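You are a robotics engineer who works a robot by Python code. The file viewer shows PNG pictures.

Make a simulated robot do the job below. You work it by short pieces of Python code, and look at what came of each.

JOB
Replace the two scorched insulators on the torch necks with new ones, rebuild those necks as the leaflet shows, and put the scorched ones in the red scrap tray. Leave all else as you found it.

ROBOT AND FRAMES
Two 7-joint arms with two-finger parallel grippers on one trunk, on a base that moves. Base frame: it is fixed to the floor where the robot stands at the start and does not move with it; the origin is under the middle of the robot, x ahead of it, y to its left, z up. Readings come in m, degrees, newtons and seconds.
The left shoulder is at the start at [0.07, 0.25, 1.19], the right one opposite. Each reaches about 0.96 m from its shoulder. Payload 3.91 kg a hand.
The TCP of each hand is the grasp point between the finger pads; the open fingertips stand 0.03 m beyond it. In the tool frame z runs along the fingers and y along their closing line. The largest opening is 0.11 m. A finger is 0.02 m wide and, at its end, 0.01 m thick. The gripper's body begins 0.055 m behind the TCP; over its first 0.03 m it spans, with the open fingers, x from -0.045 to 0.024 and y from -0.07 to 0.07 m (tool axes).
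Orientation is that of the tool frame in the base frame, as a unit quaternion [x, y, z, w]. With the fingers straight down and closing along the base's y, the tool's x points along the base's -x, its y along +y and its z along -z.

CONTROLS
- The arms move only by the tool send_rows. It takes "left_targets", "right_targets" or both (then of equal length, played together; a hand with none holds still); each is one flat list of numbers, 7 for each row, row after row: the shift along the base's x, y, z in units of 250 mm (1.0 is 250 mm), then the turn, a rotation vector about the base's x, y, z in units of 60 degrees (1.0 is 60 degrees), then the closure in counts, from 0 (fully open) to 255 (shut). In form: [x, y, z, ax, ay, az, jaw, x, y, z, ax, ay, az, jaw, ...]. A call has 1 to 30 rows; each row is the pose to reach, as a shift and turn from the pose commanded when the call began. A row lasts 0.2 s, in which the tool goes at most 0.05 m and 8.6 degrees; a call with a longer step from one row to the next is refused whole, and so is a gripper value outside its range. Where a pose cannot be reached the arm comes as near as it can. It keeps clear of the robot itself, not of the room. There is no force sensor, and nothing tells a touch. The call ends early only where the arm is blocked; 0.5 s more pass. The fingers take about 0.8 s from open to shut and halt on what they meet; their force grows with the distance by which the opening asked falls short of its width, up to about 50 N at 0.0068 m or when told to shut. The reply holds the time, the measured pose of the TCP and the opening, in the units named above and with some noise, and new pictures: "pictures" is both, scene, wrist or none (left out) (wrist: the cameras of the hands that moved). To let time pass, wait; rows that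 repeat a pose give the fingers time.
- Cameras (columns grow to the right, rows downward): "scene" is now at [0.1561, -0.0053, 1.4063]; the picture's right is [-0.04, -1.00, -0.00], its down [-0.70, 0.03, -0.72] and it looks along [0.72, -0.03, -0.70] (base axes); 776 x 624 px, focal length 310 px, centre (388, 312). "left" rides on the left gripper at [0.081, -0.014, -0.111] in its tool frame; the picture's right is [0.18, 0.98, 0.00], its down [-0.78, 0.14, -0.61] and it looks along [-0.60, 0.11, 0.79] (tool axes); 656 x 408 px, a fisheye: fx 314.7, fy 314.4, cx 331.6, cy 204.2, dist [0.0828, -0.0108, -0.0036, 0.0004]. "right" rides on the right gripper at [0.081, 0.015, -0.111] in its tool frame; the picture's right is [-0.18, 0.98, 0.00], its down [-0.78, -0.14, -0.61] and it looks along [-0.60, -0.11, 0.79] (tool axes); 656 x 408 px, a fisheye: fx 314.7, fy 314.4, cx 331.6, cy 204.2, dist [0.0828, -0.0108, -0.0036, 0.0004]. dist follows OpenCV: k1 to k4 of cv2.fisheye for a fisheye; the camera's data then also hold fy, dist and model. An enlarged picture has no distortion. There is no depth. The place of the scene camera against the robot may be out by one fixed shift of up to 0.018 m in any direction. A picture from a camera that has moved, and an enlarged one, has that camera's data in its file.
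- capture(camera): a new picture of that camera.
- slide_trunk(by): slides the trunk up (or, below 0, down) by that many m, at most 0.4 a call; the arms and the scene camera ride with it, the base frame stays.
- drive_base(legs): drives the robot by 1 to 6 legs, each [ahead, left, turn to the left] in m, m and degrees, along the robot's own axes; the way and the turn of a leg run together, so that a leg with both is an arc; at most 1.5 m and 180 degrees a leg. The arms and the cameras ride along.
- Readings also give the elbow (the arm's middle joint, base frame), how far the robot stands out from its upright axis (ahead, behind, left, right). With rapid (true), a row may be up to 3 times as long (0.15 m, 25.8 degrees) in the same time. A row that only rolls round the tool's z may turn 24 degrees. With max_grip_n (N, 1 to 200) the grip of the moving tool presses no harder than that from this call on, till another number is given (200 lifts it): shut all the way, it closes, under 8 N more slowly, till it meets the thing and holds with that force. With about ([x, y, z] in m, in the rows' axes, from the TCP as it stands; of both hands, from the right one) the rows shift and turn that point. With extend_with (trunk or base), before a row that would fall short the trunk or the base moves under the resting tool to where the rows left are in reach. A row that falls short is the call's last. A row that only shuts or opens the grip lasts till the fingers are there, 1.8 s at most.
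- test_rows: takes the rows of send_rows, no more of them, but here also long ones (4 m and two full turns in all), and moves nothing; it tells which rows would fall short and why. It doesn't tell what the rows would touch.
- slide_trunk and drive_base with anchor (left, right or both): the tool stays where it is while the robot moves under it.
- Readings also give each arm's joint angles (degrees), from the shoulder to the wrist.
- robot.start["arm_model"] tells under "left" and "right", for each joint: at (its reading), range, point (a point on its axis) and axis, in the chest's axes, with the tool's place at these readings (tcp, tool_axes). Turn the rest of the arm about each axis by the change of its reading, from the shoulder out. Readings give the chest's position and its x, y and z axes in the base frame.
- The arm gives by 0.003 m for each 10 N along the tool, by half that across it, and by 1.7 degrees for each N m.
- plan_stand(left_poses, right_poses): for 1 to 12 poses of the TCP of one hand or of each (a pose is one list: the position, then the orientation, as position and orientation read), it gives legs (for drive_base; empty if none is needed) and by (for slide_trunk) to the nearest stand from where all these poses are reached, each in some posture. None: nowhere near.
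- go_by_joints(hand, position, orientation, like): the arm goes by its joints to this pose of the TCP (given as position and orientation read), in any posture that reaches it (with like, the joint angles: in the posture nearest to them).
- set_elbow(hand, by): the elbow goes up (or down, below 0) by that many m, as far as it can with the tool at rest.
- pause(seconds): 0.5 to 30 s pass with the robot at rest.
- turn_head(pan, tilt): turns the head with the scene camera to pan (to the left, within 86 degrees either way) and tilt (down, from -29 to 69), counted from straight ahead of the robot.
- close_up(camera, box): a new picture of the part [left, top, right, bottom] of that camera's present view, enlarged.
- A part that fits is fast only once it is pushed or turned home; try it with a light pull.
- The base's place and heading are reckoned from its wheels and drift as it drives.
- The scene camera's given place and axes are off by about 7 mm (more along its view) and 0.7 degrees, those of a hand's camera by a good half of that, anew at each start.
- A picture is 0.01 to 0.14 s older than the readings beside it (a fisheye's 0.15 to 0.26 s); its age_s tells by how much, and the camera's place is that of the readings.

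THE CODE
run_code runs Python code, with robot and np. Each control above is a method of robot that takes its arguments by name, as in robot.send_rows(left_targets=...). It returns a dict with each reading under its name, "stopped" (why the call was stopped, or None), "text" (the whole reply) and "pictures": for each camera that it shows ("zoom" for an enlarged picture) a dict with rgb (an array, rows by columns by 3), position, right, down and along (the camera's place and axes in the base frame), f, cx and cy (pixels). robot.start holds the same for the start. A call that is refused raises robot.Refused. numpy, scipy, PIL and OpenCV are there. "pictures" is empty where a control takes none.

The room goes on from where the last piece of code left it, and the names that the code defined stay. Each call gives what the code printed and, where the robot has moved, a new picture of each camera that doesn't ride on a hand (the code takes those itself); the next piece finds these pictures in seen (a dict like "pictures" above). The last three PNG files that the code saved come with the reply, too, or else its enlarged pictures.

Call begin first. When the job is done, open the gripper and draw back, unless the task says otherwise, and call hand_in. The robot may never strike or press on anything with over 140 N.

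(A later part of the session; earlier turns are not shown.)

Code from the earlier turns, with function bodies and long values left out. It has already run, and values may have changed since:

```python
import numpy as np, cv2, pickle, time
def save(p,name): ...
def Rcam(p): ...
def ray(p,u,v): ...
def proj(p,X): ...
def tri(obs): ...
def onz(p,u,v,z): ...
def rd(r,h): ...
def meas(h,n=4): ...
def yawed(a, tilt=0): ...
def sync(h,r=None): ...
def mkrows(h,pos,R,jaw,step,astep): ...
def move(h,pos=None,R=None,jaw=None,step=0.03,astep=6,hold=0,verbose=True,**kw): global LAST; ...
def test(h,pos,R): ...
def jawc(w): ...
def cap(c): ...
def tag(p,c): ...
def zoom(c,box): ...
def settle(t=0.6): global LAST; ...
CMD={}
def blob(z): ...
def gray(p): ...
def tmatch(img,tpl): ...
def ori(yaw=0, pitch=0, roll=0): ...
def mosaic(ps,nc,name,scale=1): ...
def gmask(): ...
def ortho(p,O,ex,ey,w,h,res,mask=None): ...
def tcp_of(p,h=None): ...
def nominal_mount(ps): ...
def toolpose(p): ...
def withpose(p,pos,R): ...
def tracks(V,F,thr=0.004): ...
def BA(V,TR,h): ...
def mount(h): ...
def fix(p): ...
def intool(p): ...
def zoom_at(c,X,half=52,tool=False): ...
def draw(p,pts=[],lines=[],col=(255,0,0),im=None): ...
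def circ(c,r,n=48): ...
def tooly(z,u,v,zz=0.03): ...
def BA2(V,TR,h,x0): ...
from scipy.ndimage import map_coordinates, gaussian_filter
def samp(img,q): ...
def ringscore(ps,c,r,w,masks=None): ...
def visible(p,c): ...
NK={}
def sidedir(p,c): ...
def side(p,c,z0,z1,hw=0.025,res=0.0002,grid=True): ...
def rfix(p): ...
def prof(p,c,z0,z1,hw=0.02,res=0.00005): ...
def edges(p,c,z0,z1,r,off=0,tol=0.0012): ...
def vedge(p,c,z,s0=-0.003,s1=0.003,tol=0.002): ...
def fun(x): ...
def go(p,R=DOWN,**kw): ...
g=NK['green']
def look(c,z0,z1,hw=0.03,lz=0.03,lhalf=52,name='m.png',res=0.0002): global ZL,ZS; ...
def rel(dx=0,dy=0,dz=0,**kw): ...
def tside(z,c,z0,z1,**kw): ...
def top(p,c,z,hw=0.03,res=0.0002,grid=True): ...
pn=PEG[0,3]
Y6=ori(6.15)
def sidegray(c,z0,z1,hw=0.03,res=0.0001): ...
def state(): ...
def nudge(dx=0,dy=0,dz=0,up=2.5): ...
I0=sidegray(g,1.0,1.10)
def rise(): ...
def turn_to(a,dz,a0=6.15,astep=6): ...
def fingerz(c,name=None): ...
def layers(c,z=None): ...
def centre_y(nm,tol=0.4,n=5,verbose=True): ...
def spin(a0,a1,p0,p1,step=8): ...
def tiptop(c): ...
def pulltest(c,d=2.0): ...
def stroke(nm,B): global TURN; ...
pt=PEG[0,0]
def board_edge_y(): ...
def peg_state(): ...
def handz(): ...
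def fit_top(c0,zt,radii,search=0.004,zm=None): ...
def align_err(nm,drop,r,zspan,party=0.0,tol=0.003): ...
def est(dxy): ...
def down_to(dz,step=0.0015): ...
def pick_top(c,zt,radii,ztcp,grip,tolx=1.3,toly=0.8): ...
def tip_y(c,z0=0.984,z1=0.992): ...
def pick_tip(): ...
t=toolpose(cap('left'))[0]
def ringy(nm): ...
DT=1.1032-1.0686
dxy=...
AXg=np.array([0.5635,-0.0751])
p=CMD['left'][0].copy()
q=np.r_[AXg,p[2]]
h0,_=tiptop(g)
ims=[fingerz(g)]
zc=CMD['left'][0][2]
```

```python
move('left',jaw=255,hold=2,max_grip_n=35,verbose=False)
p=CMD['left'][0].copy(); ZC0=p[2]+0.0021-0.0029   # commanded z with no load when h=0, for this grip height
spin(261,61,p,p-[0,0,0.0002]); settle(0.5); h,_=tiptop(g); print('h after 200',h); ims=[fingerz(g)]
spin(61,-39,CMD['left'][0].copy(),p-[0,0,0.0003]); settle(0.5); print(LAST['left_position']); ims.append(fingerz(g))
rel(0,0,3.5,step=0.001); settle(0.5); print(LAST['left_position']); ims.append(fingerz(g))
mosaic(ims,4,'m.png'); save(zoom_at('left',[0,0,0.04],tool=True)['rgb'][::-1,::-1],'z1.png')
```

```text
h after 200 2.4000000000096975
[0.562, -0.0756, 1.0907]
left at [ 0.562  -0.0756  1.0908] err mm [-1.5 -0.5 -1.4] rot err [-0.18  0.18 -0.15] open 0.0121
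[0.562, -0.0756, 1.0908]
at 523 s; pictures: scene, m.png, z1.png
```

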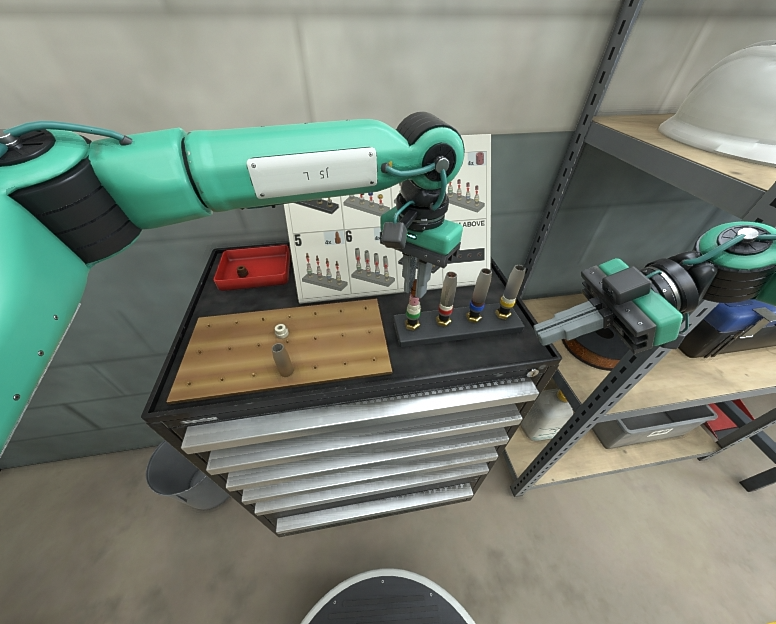

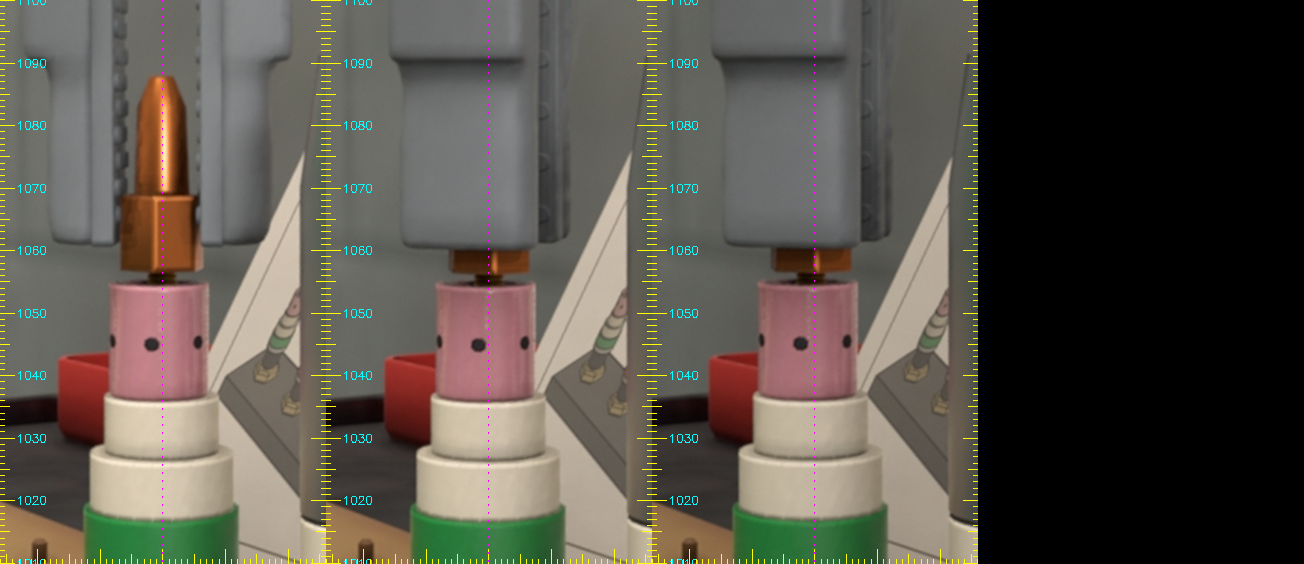

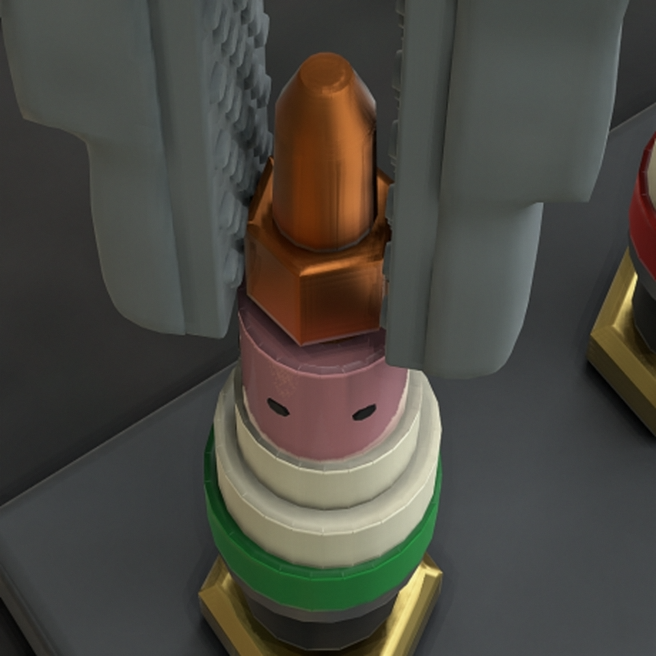

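```python
def hexshot(): return zoom_at('left',[0,0,0.03],half=32,tool=True)['rgb'][::-1,::-1][::2,::2].copy()
def regrip_for_cw(nm,AXc,h,a_from,grip,zoff=0.0):
    B=np.r_[AXc,1.0868+zoff+h*1e-3]
    move('left',jaw=jawc(0.023),hold=3,verbose=False)
    spin(a_from,261,CMD['left'][0].copy(),B); settle(0.5)
    centre_y(nm,tol=0.5,verbose=False); move('left',jaw=255,hold=4,verbose=False,max_grip_n=grip); settle(0.5)
    return B
rel(0,0,-2,verbose=False)
h=2.2; ims=[]; TIN=300
for k in range(3):
    B=regrip_for_cw('green',AXg,h,-39,35); h,_=tiptop(g); ims.append(hexshot())
    spin(261,61,CMD['left'][0].copy(),B-[0,0,0.0008]); settle(0.5); h2,_=tiptop(g)
    spin(61,-39,CMD['left'][0].copy(),B-[0,0,0.001]); settle(0.5); ims.append(hexshot()); TIN+=300
    print(TIN,'h start',round(h,2),'h after 200',round(h2,2),LAST['left_position'],LAST['left_opening']); h=h2-0.22
mosaic(ims,4,'m.png')
```

```text
600 h start 2.3 h after 200 1.8 [0.5622, -0.0746, 1.0887] 0.0122
900 h start 1.6 h after 200 1.05 [0.5604, -0.0756, 1.0894] 0.0127
1200 h start 1.0 h after 200 0.45 [0.5604, -0.0736, 1.0889] 0.0121
at 596 s; pictures: scene, m.png
```

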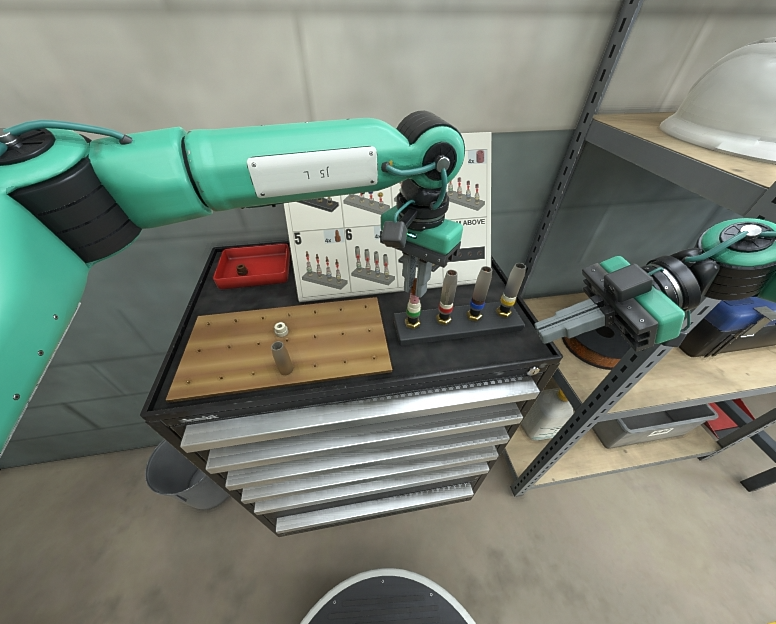

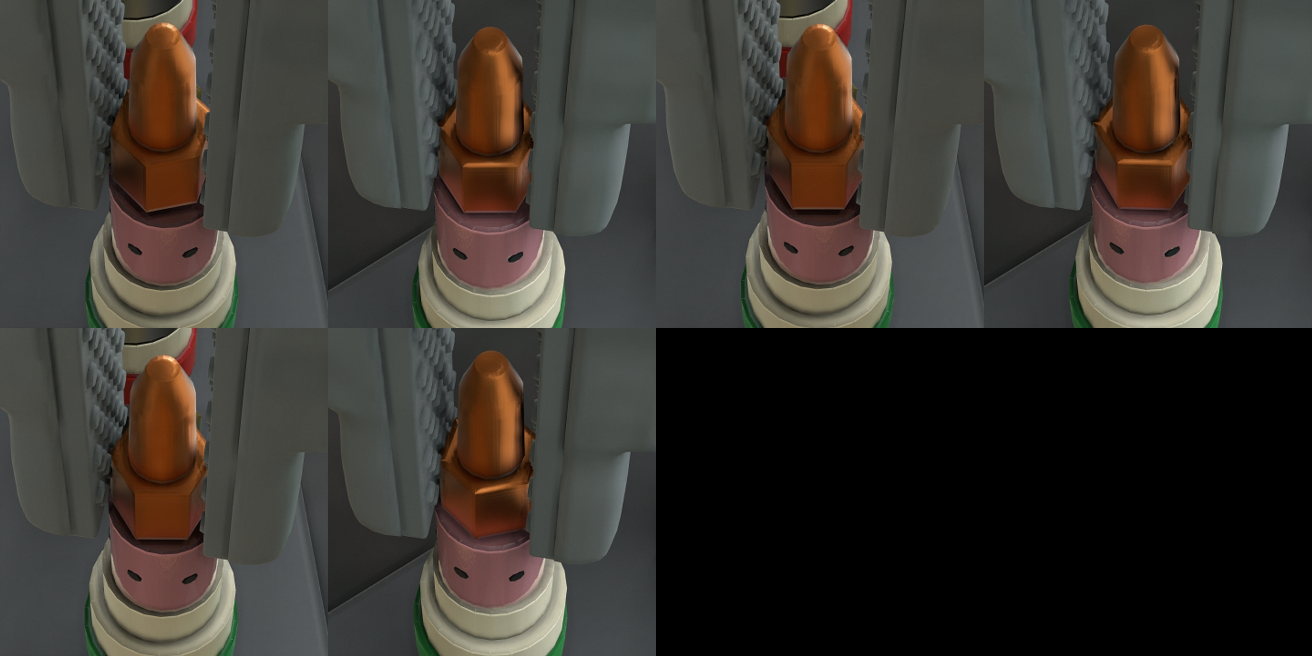

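```python
B=regrip_for_cw('green',AXg,0.6,-39,200); h,_=tiptop(g); print('h',h); ims=[hexshot()]
a=261
for k in range(7):
    a-=25; move('left',B-[0,0,0.0008],ori(a),astep=5,verbose=False); settle(0.5)
    p,q=rd(LAST,'left'); ims.append(hexshot())
    print(a,'rot err',np.round((q*CMD['left'][1].inv()).as_rotvec(degrees=True),2),LAST['left_opening'],p, round(tiptop(g)[0],2) if (a%180>40 and a%180<95) else '')
mosaic(ims,4,'m.png')
```

```text
h 0.3000000000052552
236 rot err [ 0.09  0.31 -0.05] 0.0124 [ 0.5618 -0.0743  1.0887] 0.2
211 rot err [0.41 0.23 0.1 ] 0.0124 [ 0.5618 -0.0743  1.0887] 
186 rot err [ 0.22  0.13 -0.04] 0.0124 [ 0.5617 -0.0742  1.0886] 
161 rot err [0.26 0.19 0.11] 0.0124 [ 0.5617 -0.0742  1.0886] 
136 rot err [ 0.26  0.02 -0.05] 0.0124 [ 0.5617 -0.0741  1.0885] 
111 rot err [ 0.44 -0.17 -0.06] 0.0124 [ 0.5617 -0.0741  1.0885] 
86 rot err [ 0.08  0.08 -0.05] 0.0123 [ 0.5618 -0.074   1.0885] -0.2
at 623 s; pictures: scene, m.png
```

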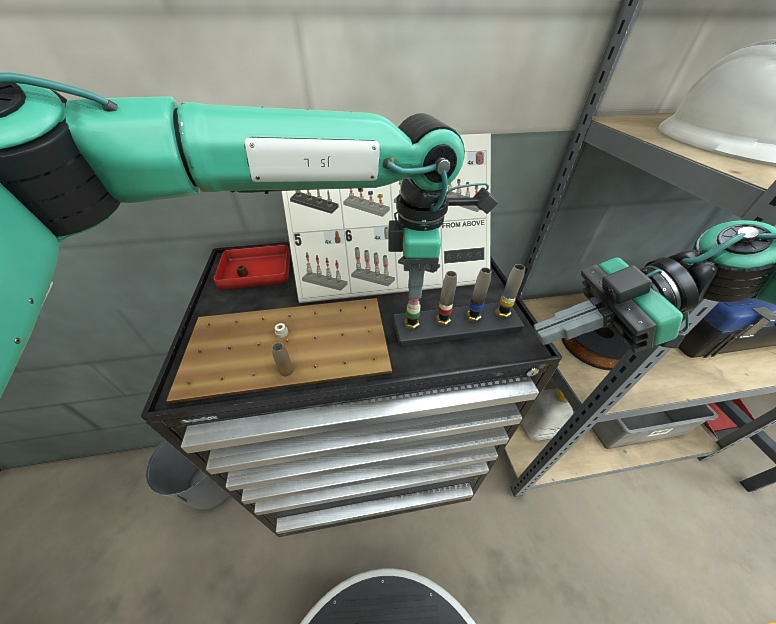

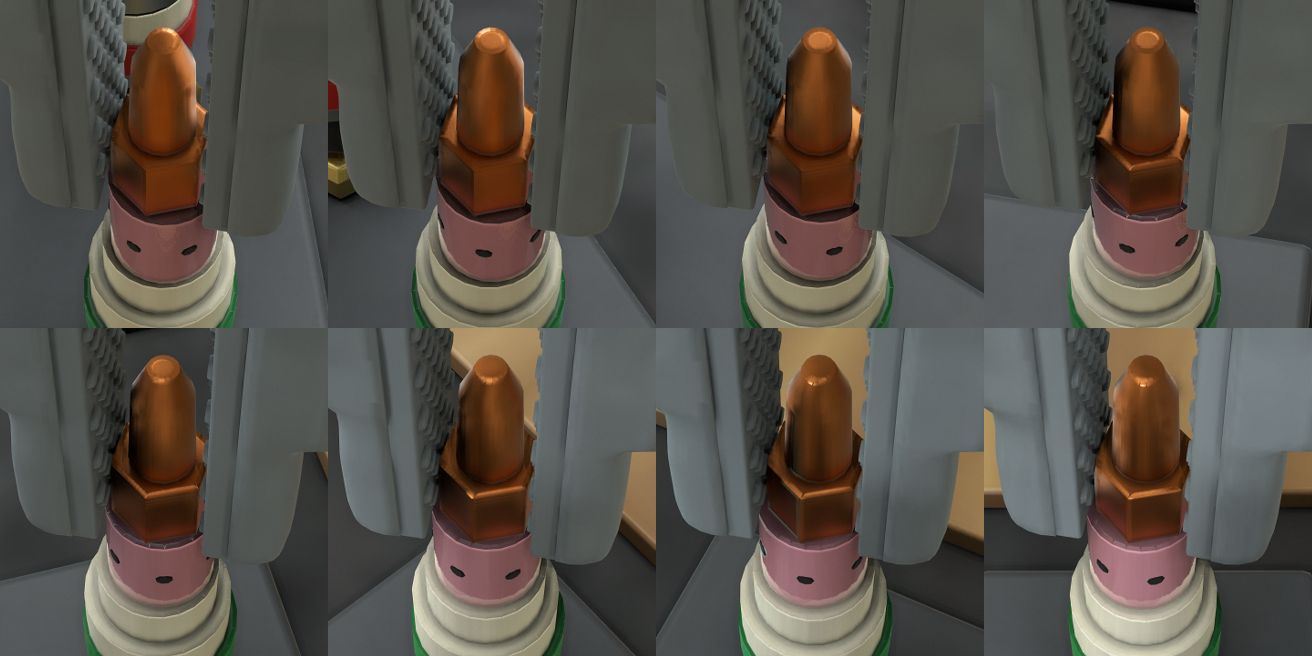

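```python
ims=[]
for k in range(4):
    a-=12; move('left',B-[0,0,0.0008],ori(a),astep=3,verbose=False); settle(0.5)
    p,q=rd(LAST,'left'); ims.append(hexshot())
    print(a,'rot err',np.round((q*CMD['left'][1].inv()).as_rotvec(degrees=True),2),LAST['left_opening'],p, round(tiptop(g)[0],2) if (a%180>40 and a%180<95) else '')
mosaic(ims,4,'m.png')
```

```text
74 rot err [0.   0.   0.15] 0.0123 [ 0.5618 -0.074   1.0884] -0.1
62 rot err [0.   0.   0.16] 0.0123 [ 0.5619 -0.074   1.0884] -0.1
50 rot err [0.21 0.1  0.31] 0.0123 [ 0.5619 -0.074   1.0884] -0.1
38 rot err [0.22 0.07 0.28] 0.0123 [ 0.5619 -0.0741  1.0884]
at 629 s; pictures: scene, m.png
```

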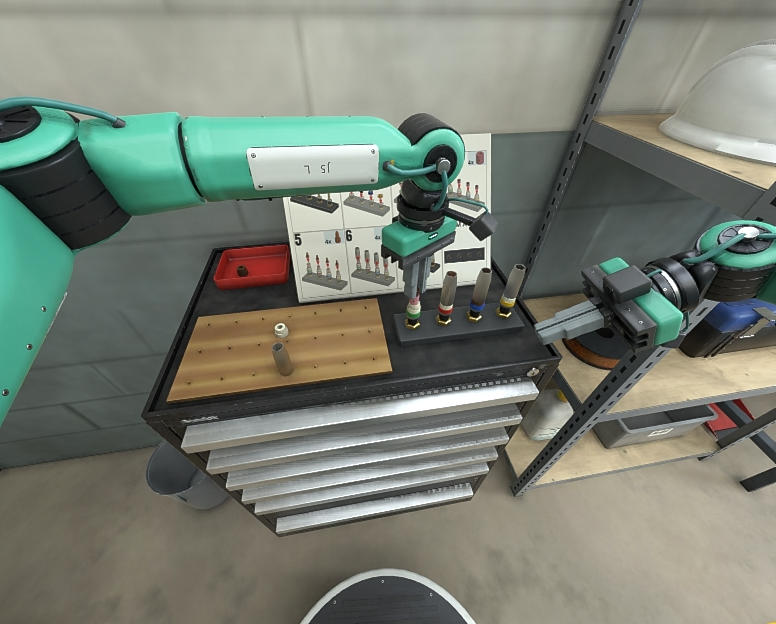

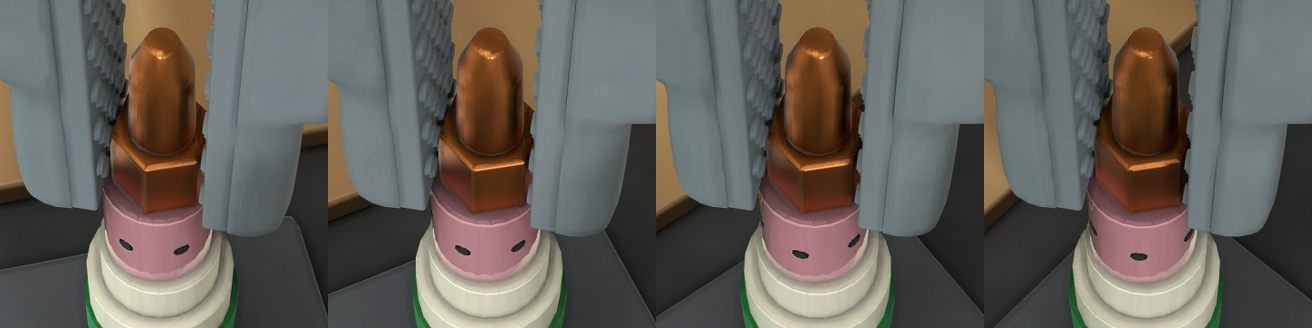

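```python
def hexcorner():
    z=zoom_at('left',[0,0,0.03],half=32,tool=True); im=z['rgb'][::-1,::-1]
    return im
ims=[]; ref=hexcorner()
def slipscore(a_,b_):
    f=lambda im: cv2.Sobel(cv2.GaussianBlur(im[300:450,230:410,0].astype(np.float32)/(im[300:450,230:410,2].astype(np.float32)+20),(0,0),2),cv2.CV_32F,0,1)
    A,B_=f(a_),f(b_); return float(np.corrcoef(A.ravel(),B_.ravel())[0,1])
for k in range(4):
    a-=10; move('left',B-[0,0,0.0008],ori(a),astep=3,verbose=False); settle(0.5)
    p,q=rd(LAST,'left'); im=hexcorner(); ims.append(im[::2,::2]); sc=slipscore(ref,im); ref=im
    print(a,'rot err',np.round((q*CMD['left'][1].inv()).as_rotvec(degrees=True),2),LAST['left_opening'],p,round(sc,2))
    if sc<0.75: break
mosaic(ims,4,'m.png')
```

```text
28 rot err [0.11 0.03 0.24] 0.0123 [ 0.5619 -0.0741  1.0884] 0.93
18 rot err [0.08 0.24 0.06] 0.0123 [ 0.562  -0.0741  1.0884] 0.96
8 rot err [-0.01  0.11  0.02] 0.0123 [ 0.562  -0.0741  1.0884] 0.96
-2 rot err [0.12 0.11 0.17] 0.0123 [ 0.562  -0.0741  1.0883] 0.97
at 635 s; pictures: scene, m.png
```

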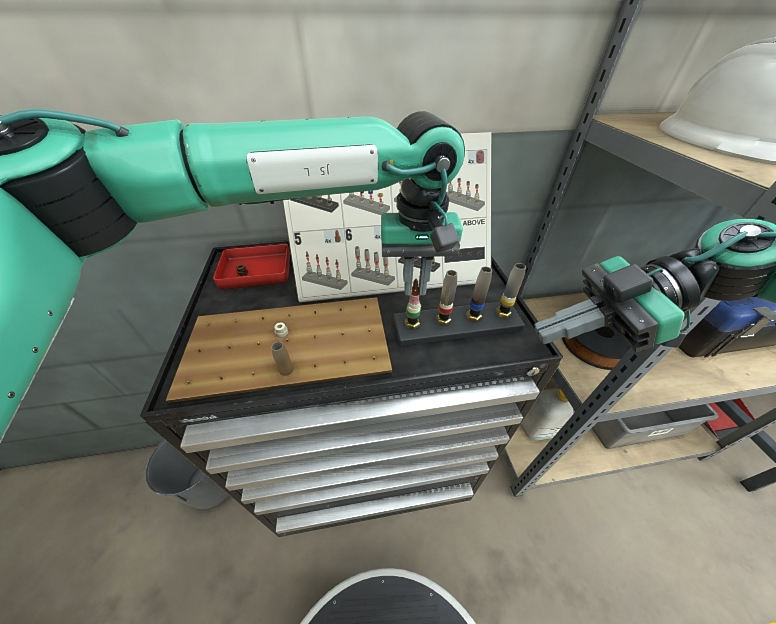

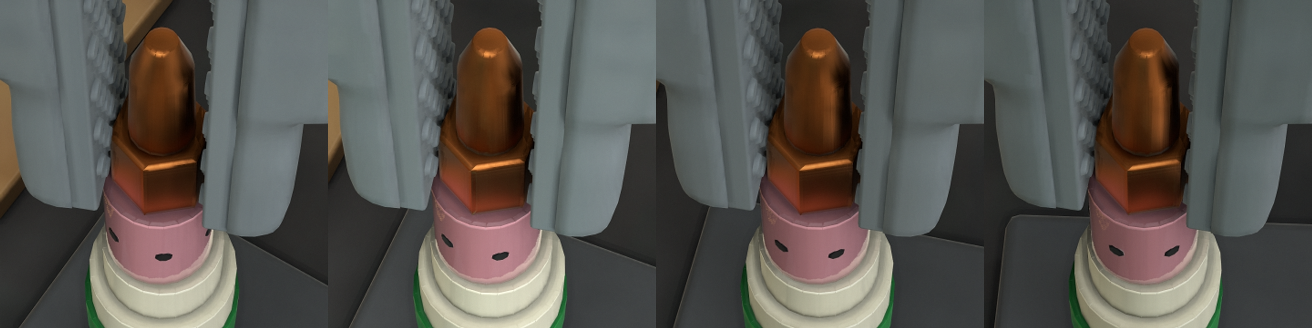

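```python
ims=[]
for k in range(4):
    a-=10; move('left',B-[0,0,0.0008],ori(a),astep=3,verbose=False); settle(0.5)
    p,q=rd(LAST,'left'); im=hexcorner(); ims.append(im[::2,::2]); sc=slipscore(ref,im); ref=im
    print(a,'rot err',np.round((q*CMD['left'][1].inv()).as_rotvec(degrees=True),2),LAST['left_opening'],p,round(sc,2))
    if sc<0.75: break
mosaic(ims,4,'m.png')
```

```text
-12 rot err [0.   0.   0.29] 0.0123 [ 0.562  -0.0741  1.0883] 0.98
-22 rot err [0.02 0.11 0.32] 0.0123 [ 0.562  -0.0742  1.0883] 0.97
-32 rot err [ 0.11 -0.03  0.06] 0.0123 [ 0.562  -0.0742  1.0883] 0.97
-42 rot err [0.   0.   0.27] 0.0124 [ 0.562  -0.0743  1.0883] 0.98
at 642 s; pictures: scene, m.png
```

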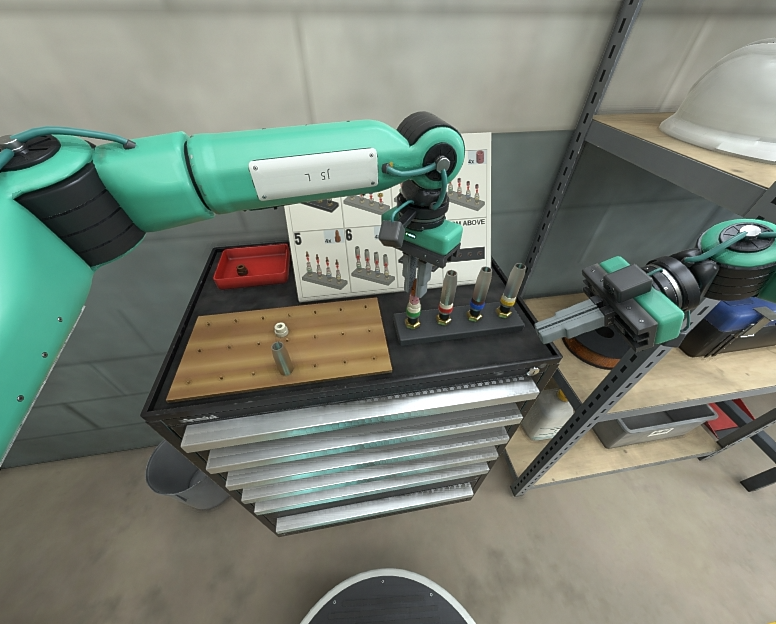

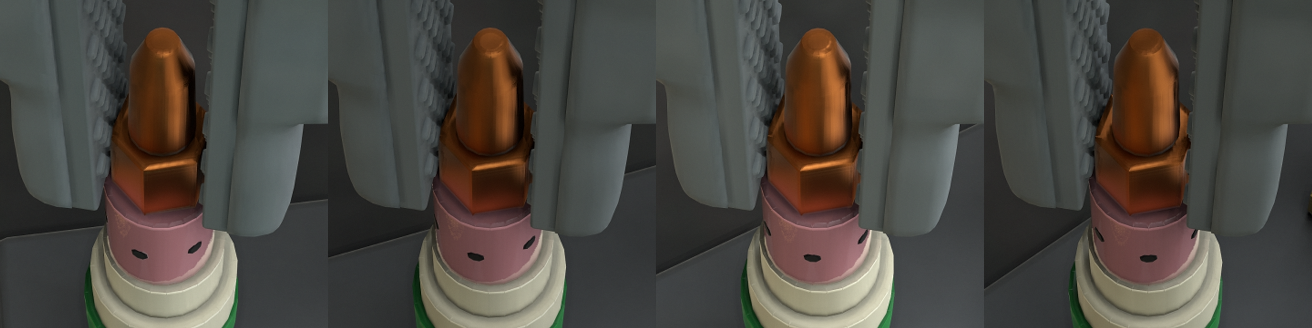

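```python
move('left',B,verbose=False); move('left',jaw=jawc(0.023),hold=3,verbose=False)
spin(-42,78,CMD['left'][0].copy(),B); settle(0.6)
print([round(tiptop(g)[0],2) for i in range(3)], layers(g)[0])
I1=sidegray(g,1.0,1.10)
for nm,(a_,b_,c_,d_) in dict(collar=(900,995,160,440),red=(780,990,500,595)).items():
    m=tmatch(I1,I0[a_:b_,c_:d_]); print(nm,round((m[0]-c_)*.1,2),round(-(m[1]-a_)*.1,2),round(float(m[2]),2))
z=zoom_at('right',[g[0],g[1],1.045],half=46)
mosaic([side(rfix(z),g,1.0,1.09,hw=0.02,res=0.00012),cv2.cvtColor(cv2.resize(I0[100:1000,100:500],None,fx=1/1.2,fy=1/1.2).astype(np.uint8),cv2.COLOR_GRAY2RGB)],2,'m.png')
```

```text
[np.float64(-0.4), np.float64(-0.4), np.float64(-0.4)] {'collar_bot': 1002.4, 'ring_bot': 1007.05, 'ring_top': 1016.75, 'flange_top': 1025.95, 'ins_top': 1035.4, 'dif_top': 1053.75, 'tip_top': 1084.95}
collar -0.33 0.16 0.97
red -0.35 0.19 1.0
at 648 s; pictures: scene, m.png
```

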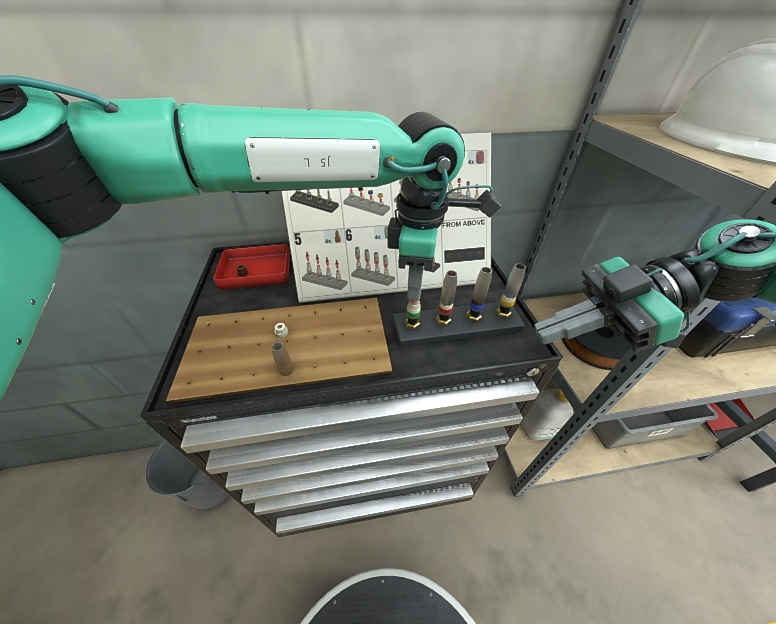

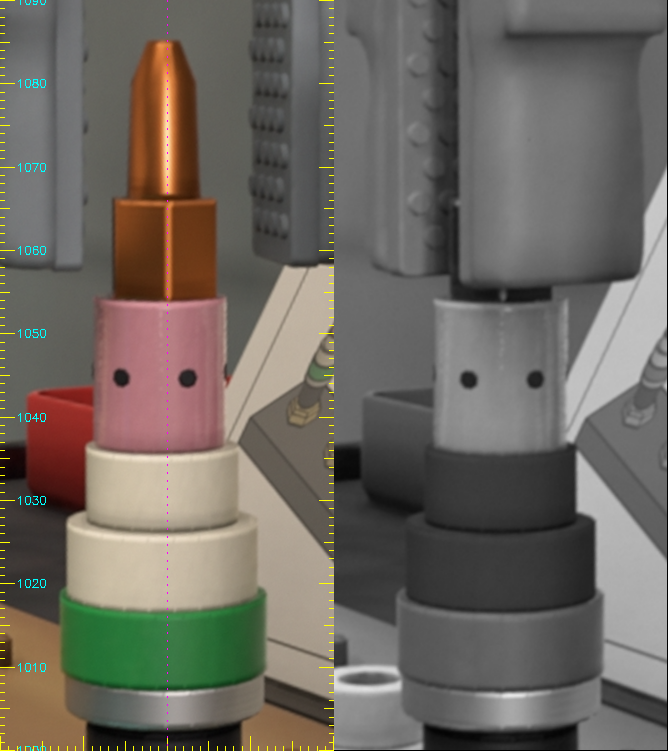

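```python
a=71; move('left',B,ori(a),verbose=False); settle(0.5); centre_y('green',tol=0.4,verbose=False); move('left',jaw=255,hold=4,max_grip_n=200); settle(0.5)
B2=CMD['left'][0].copy(); ref=hexcorner(); ims=[ref[::2,::2]]
for k in range(3):
    a-=8; move('left',B2-[0,0,0.0003],ori(a),astep=2,verbose=False); settle(0.5)
    p,q=rd(LAST,'left'); im=hexcorner(); ims.append(im[::2,::2]); sc=slipscore(ref,im); ref=im
    print(a,'rot err',np.round((q*CMD['left'][1].inv()).as_rotvec(degrees=True),2),LAST['left_opening'],p,round(sc,2),round(tiptop(g)[0],2))
    if sc<0.75: break
mosaic(ims,4,'m.png')
```

```text
left at [ 0.5619 -0.0752  1.0885] err mm [-0.6 -0.4  1.1] rot err [ 0.23 -0.12 -0.12] open 0.0122
63 rot err [0.45 0.14 0.09] 0.0121 [ 0.562  -0.0756  1.0886] 0.43 -0.15
at 654 s; pictures: scene, m.png
```

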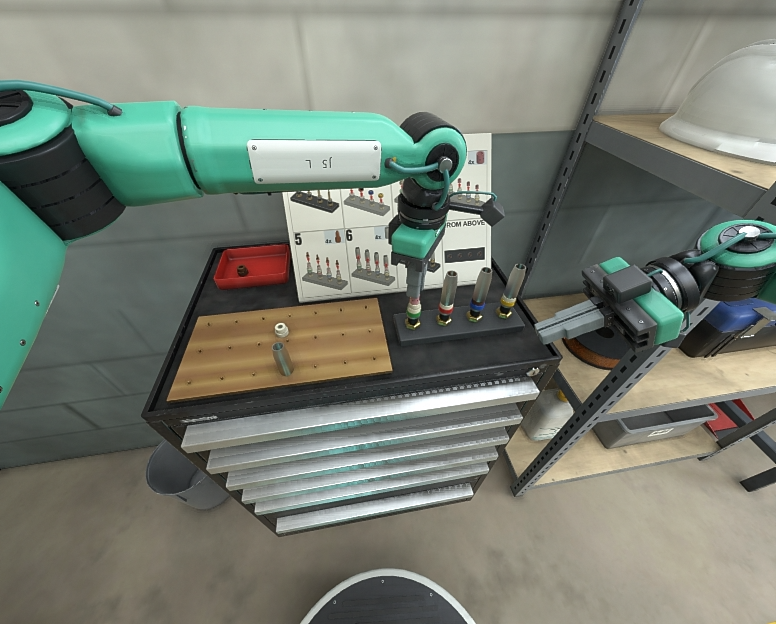

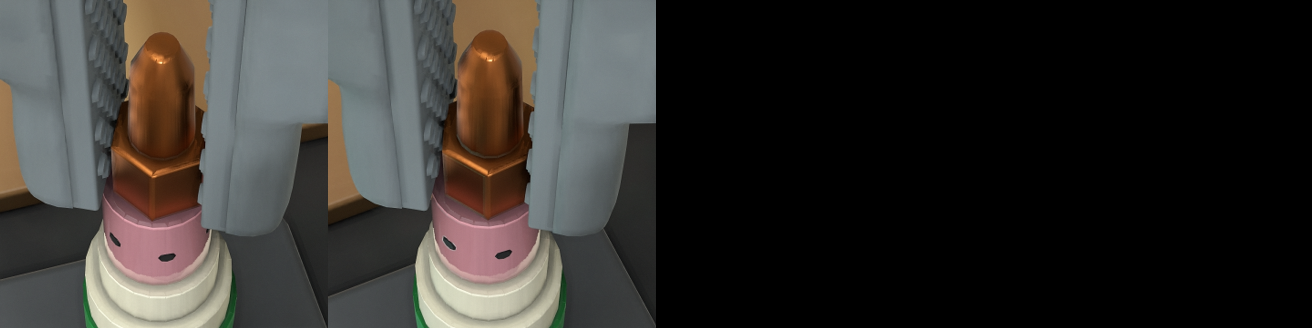

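```python
ims=[ref[::2,::2]]
for k in range(3):
    a-=8; move('left',B2-[0,0,0.0003],ori(a),astep=2,verbose=False); settle(0.5)
    p,q=rd(LAST,'left'); im=hexcorner(); ims.append(im[::2,::2]); sc=slipscore(ref,im); ref=im
    print(a,'rot err',np.round((q*CMD['left'][1].inv()).as_rotvec(degrees=True),2),LAST['left_opening'],p,round(sc,2))
mosaic(ims,4,'m.png')
```

```text
55 rot err [0.26 0.   0.03] 0.0121 [ 0.5619 -0.0757  1.0886] 0.9
47 rot err [ 0.41 -0.07  0.13] 0.0121 [ 0.5618 -0.0757  1.0885] 0.89
39 rot err [ 0.11 -0.32  0.01] 0.0122 [ 0.5617 -0.0756  1.0885] 0.95
at 659 s; pictures: scene, m.png
```

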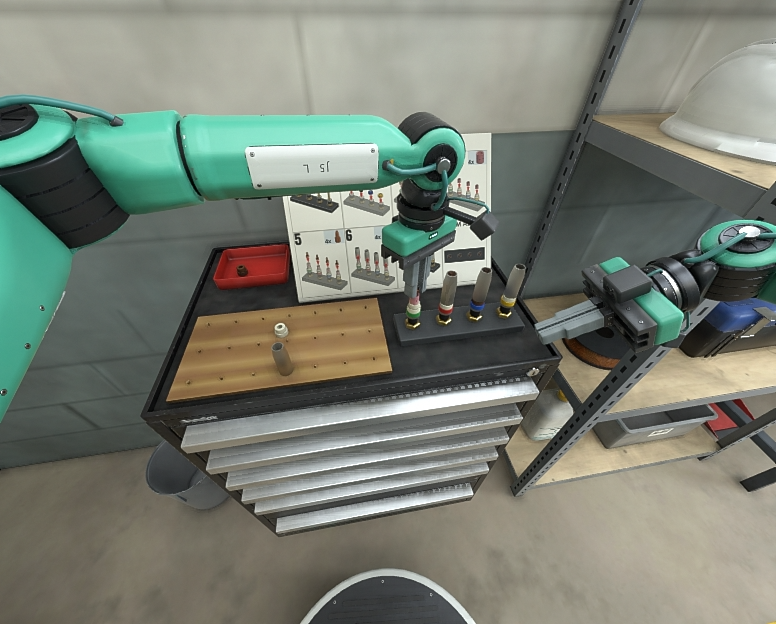

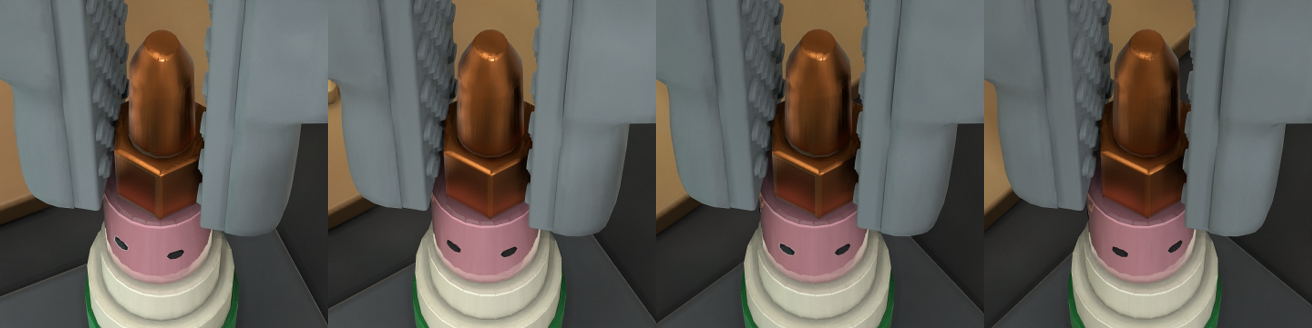

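```python
ims=[]
for k in range(4):
    a-=15; move('left',B2-[0,0,0.0003],ori(a),astep=3,verbose=False); settle(0.5)
    p,q=rd(LAST,'left'); im=hexcorner(); ims.append(im[::2,::2]); sc=slipscore(ref,im); ref=im
    print(a,'rot err',np.round((q*CMD['left'][1].inv()).as_rotvec(degrees=True),2),LAST['left_opening'],p,round(sc,2))
    if sc<0.7: break
mosaic(ims,4,'m.png')
```

```text
24 rot err [ 0.1  -0.45  0.13] 0.0122 [ 0.5616 -0.0756  1.0885] 0.93
9 rot err [ 0.03 -0.34  0.18] 0.0124 [ 0.5592 -0.0751  1.0883] 0.09
at 662 s; pictures: scene, m.png
```

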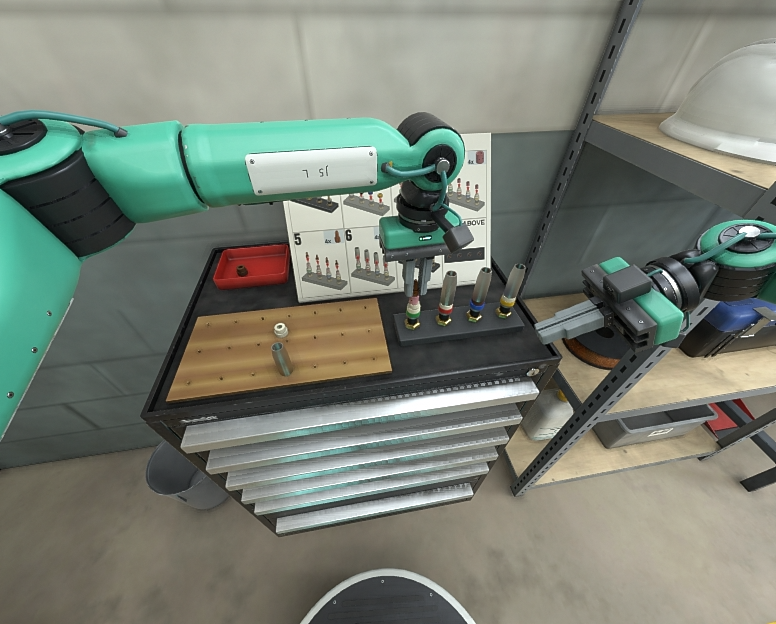

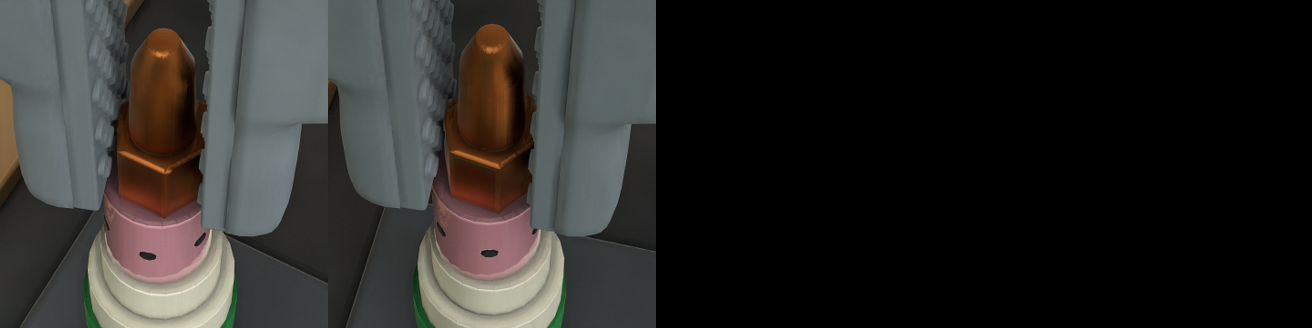

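```python
ims=[ref[::2,::2]]
for k in range(3):
    a-=12; move('left',B2-[0,0,0.0003],ori(a),astep=3,verbose=False); settle(0.5)
    p,q=rd(LAST,'left'); im=hexcorner(); ims.append(im[::2,::2]); sc=slipscore(ref,im); ref=im
    print(a,'rot err',np.round((q*CMD['left'][1].inv()).as_rotvec(degrees=True),2),LAST['left_opening'],p,round(sc,2))
mosaic(ims,4,'m.png')
move('left',jaw=jawc(0.026),hold=4); move('left',B2,Y6); rel(0,0,45,step=0.007); settle(0.6)
print(layers(g)[0],tiptop(g)[0])
look(g,1.0,1.10,hw=0.025,lz=0.07,lhalf=52,name='m1.png',res=0.00016)
```

```text
-3 rot err [-0.   -0.11  0.02] 0.0125 [ 0.5589 -0.0749  1.0883] 0.47
-15 rot err [0.24 0.08 0.3 ] 0.0125 [ 0.5589 -0.0747  1.0883] 0.6
-27 rot err [-0.11  0.03  0.18] 0.012 [ 0.5602 -0.0738  1.0881] 0.55
left at [ 0.5605 -0.0739  1.0881] err mm [-2.   0.9  1. ] rot err [ 0.11 -0.03  0.18] open 0.0263
left at [ 0.5591 -0.0758  1.0897] err mm [-3.4 -1.   2.3] rot err [ 0.12 -0.11 -0.08] open 0.0263
left at [ 0.5602 -0.074   1.1339] err mm [-2.3  0.8  1.5] rot err [ 0.12 -0.11 -0.19] open 0.0263
{'collar_bot': 1002.45, 'ring_bot': 1007.05, 'ring_top': 1016.8, 'flange_top': 1026.0, 'ins_top': 1035.45, 'dif_top': 1053.8, 'tip_top': 1084.95} -0.3499999999956742
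at 673 s; pictures: scene, m.png, m1.png
```

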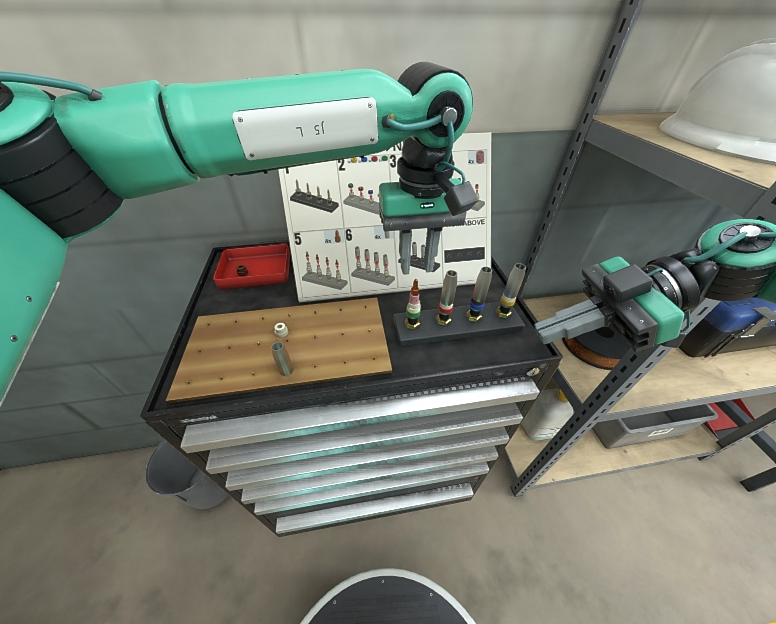

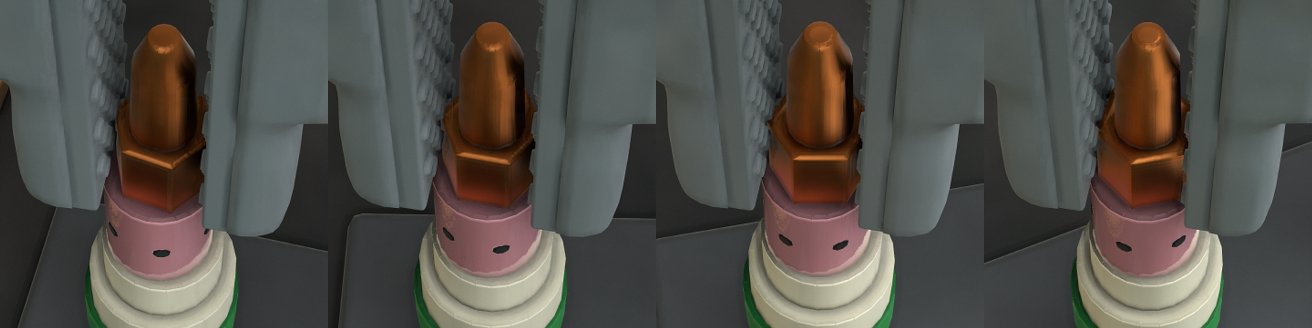

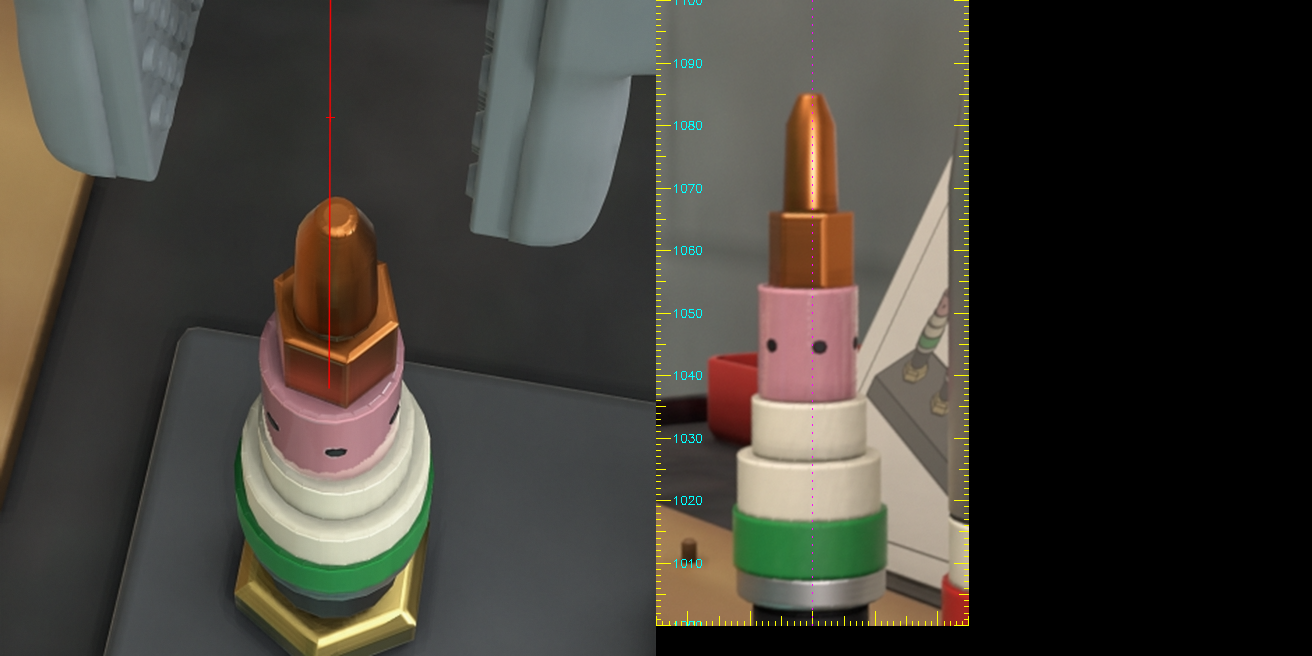

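```python
go([0.53,0.05,1.14],Y6,step=0.025,jaw=jawc(0.036)); go([pn[0]+0.001,pn[1]-0.001,1.11],Y6,step=0.025); go([pn[0]+0.001,pn[1]-0.001,1.08],Y6,step=0.015); settle(0.6)
c,d,q,dbg=fit_top(pn,1.0304,[0.0076,0.009]); print(c,d,q); save(dbg,'m2.png'); assert q>2
c=pick_top(c,1.0304,[0.0076,0.009],1.0225,40,toly=0.6)
t=toolpose(cap('left'))[0]; DN=t[2]-0.9682; print('drop',DN)
look(c,0.96,1.04,hw=0.025,lz=0.04,lhalf=60,name='m0.png',res=0.000125)
rel(0,0,15,step=0.004); go([c[0],c[1],1.165],Y6,step=0.02); go([g[0],g[1],1.165],Y6,step=0.02); go([g[0],g[1],1.090+DN],Y6,step=0.005); settle(0.6)
look(g,1.0,1.125,hw=0.03,lz=0.07,lhalf=60,name='m1.png')
```

```text
left at [0.5278 0.0494 1.1417] err mm [-3.7 -0.1  4. ] rot err [ 0.01 -0.23  0.39] open 0.0363
left at [0.4743 0.1443 1.1102] err mm [-5.  -0.2  2.5] rot err [ 0.01 -0.23  0.39] open 0.0363
left at [0.4762 0.1462 1.0802] err mm [-3.1  1.7  2.5] rot err [ 0.12 -0.11  0.39] open 0.0363
[0.479  0.1455 1.0304] [  2.5497  -0.1779 -50.0121] 3.661719521480205
left at [0.476  0.1473 1.0438] err mm [-4.5  2.3  1.6] rot err [ 0.12 -0.11  0.39] open 0.0363
[0.4785 0.1457 1.0304] [  3.0518  -1.0659 -13.408 ] 3.42492020705034
left at [0.4802 0.1436 1.0208] err mm [-2.4 -0.7  0.3] rot err [ 0.12 -0.11  0.39] open 0.0363
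[0.4779 0.145  1.0304] [-1.9625  0.1971  9.2737] 2.662243628219092
[0.4778 0.1451 1.0304] [-1.7038  0.1516  8.856 ] 2.5321002252830804
[0.4785 0.1443 1.0304] [ 0.1678 -0.3551  8.82  ] 2.79860995478177
left at [0.4791 0.1454 1.0218] err mm [-1.3  0.9  1.3] rot err [-0.11 -0.01  0.27] open 0.0223
drop 0.05382919271936837
left at [0.4786 0.1442 1.0377] err mm [-1.8 -0.3  2.2] rot err [-0.23 -0.01  0.27] open 0.0223
left at [0.4774 0.1437 1.1638] err mm [-2.6 -0.1  1.1] rot err [-0.11 -0.01  0.27] open 0.0223
left at [ 0.5558 -0.0739  1.1631] err mm [-7.   1.5  0.4] rot err [-0.22 -0.13  0.27] open 0.0223
left at [ 0.5602 -0.0749  1.1427] err mm [-2.6  0.5  1.2] rot err [-0.11 -0.01  0.27] open 0.0223
at 694 s; pictures: scene, m2.png, m0.png, m1.png
```

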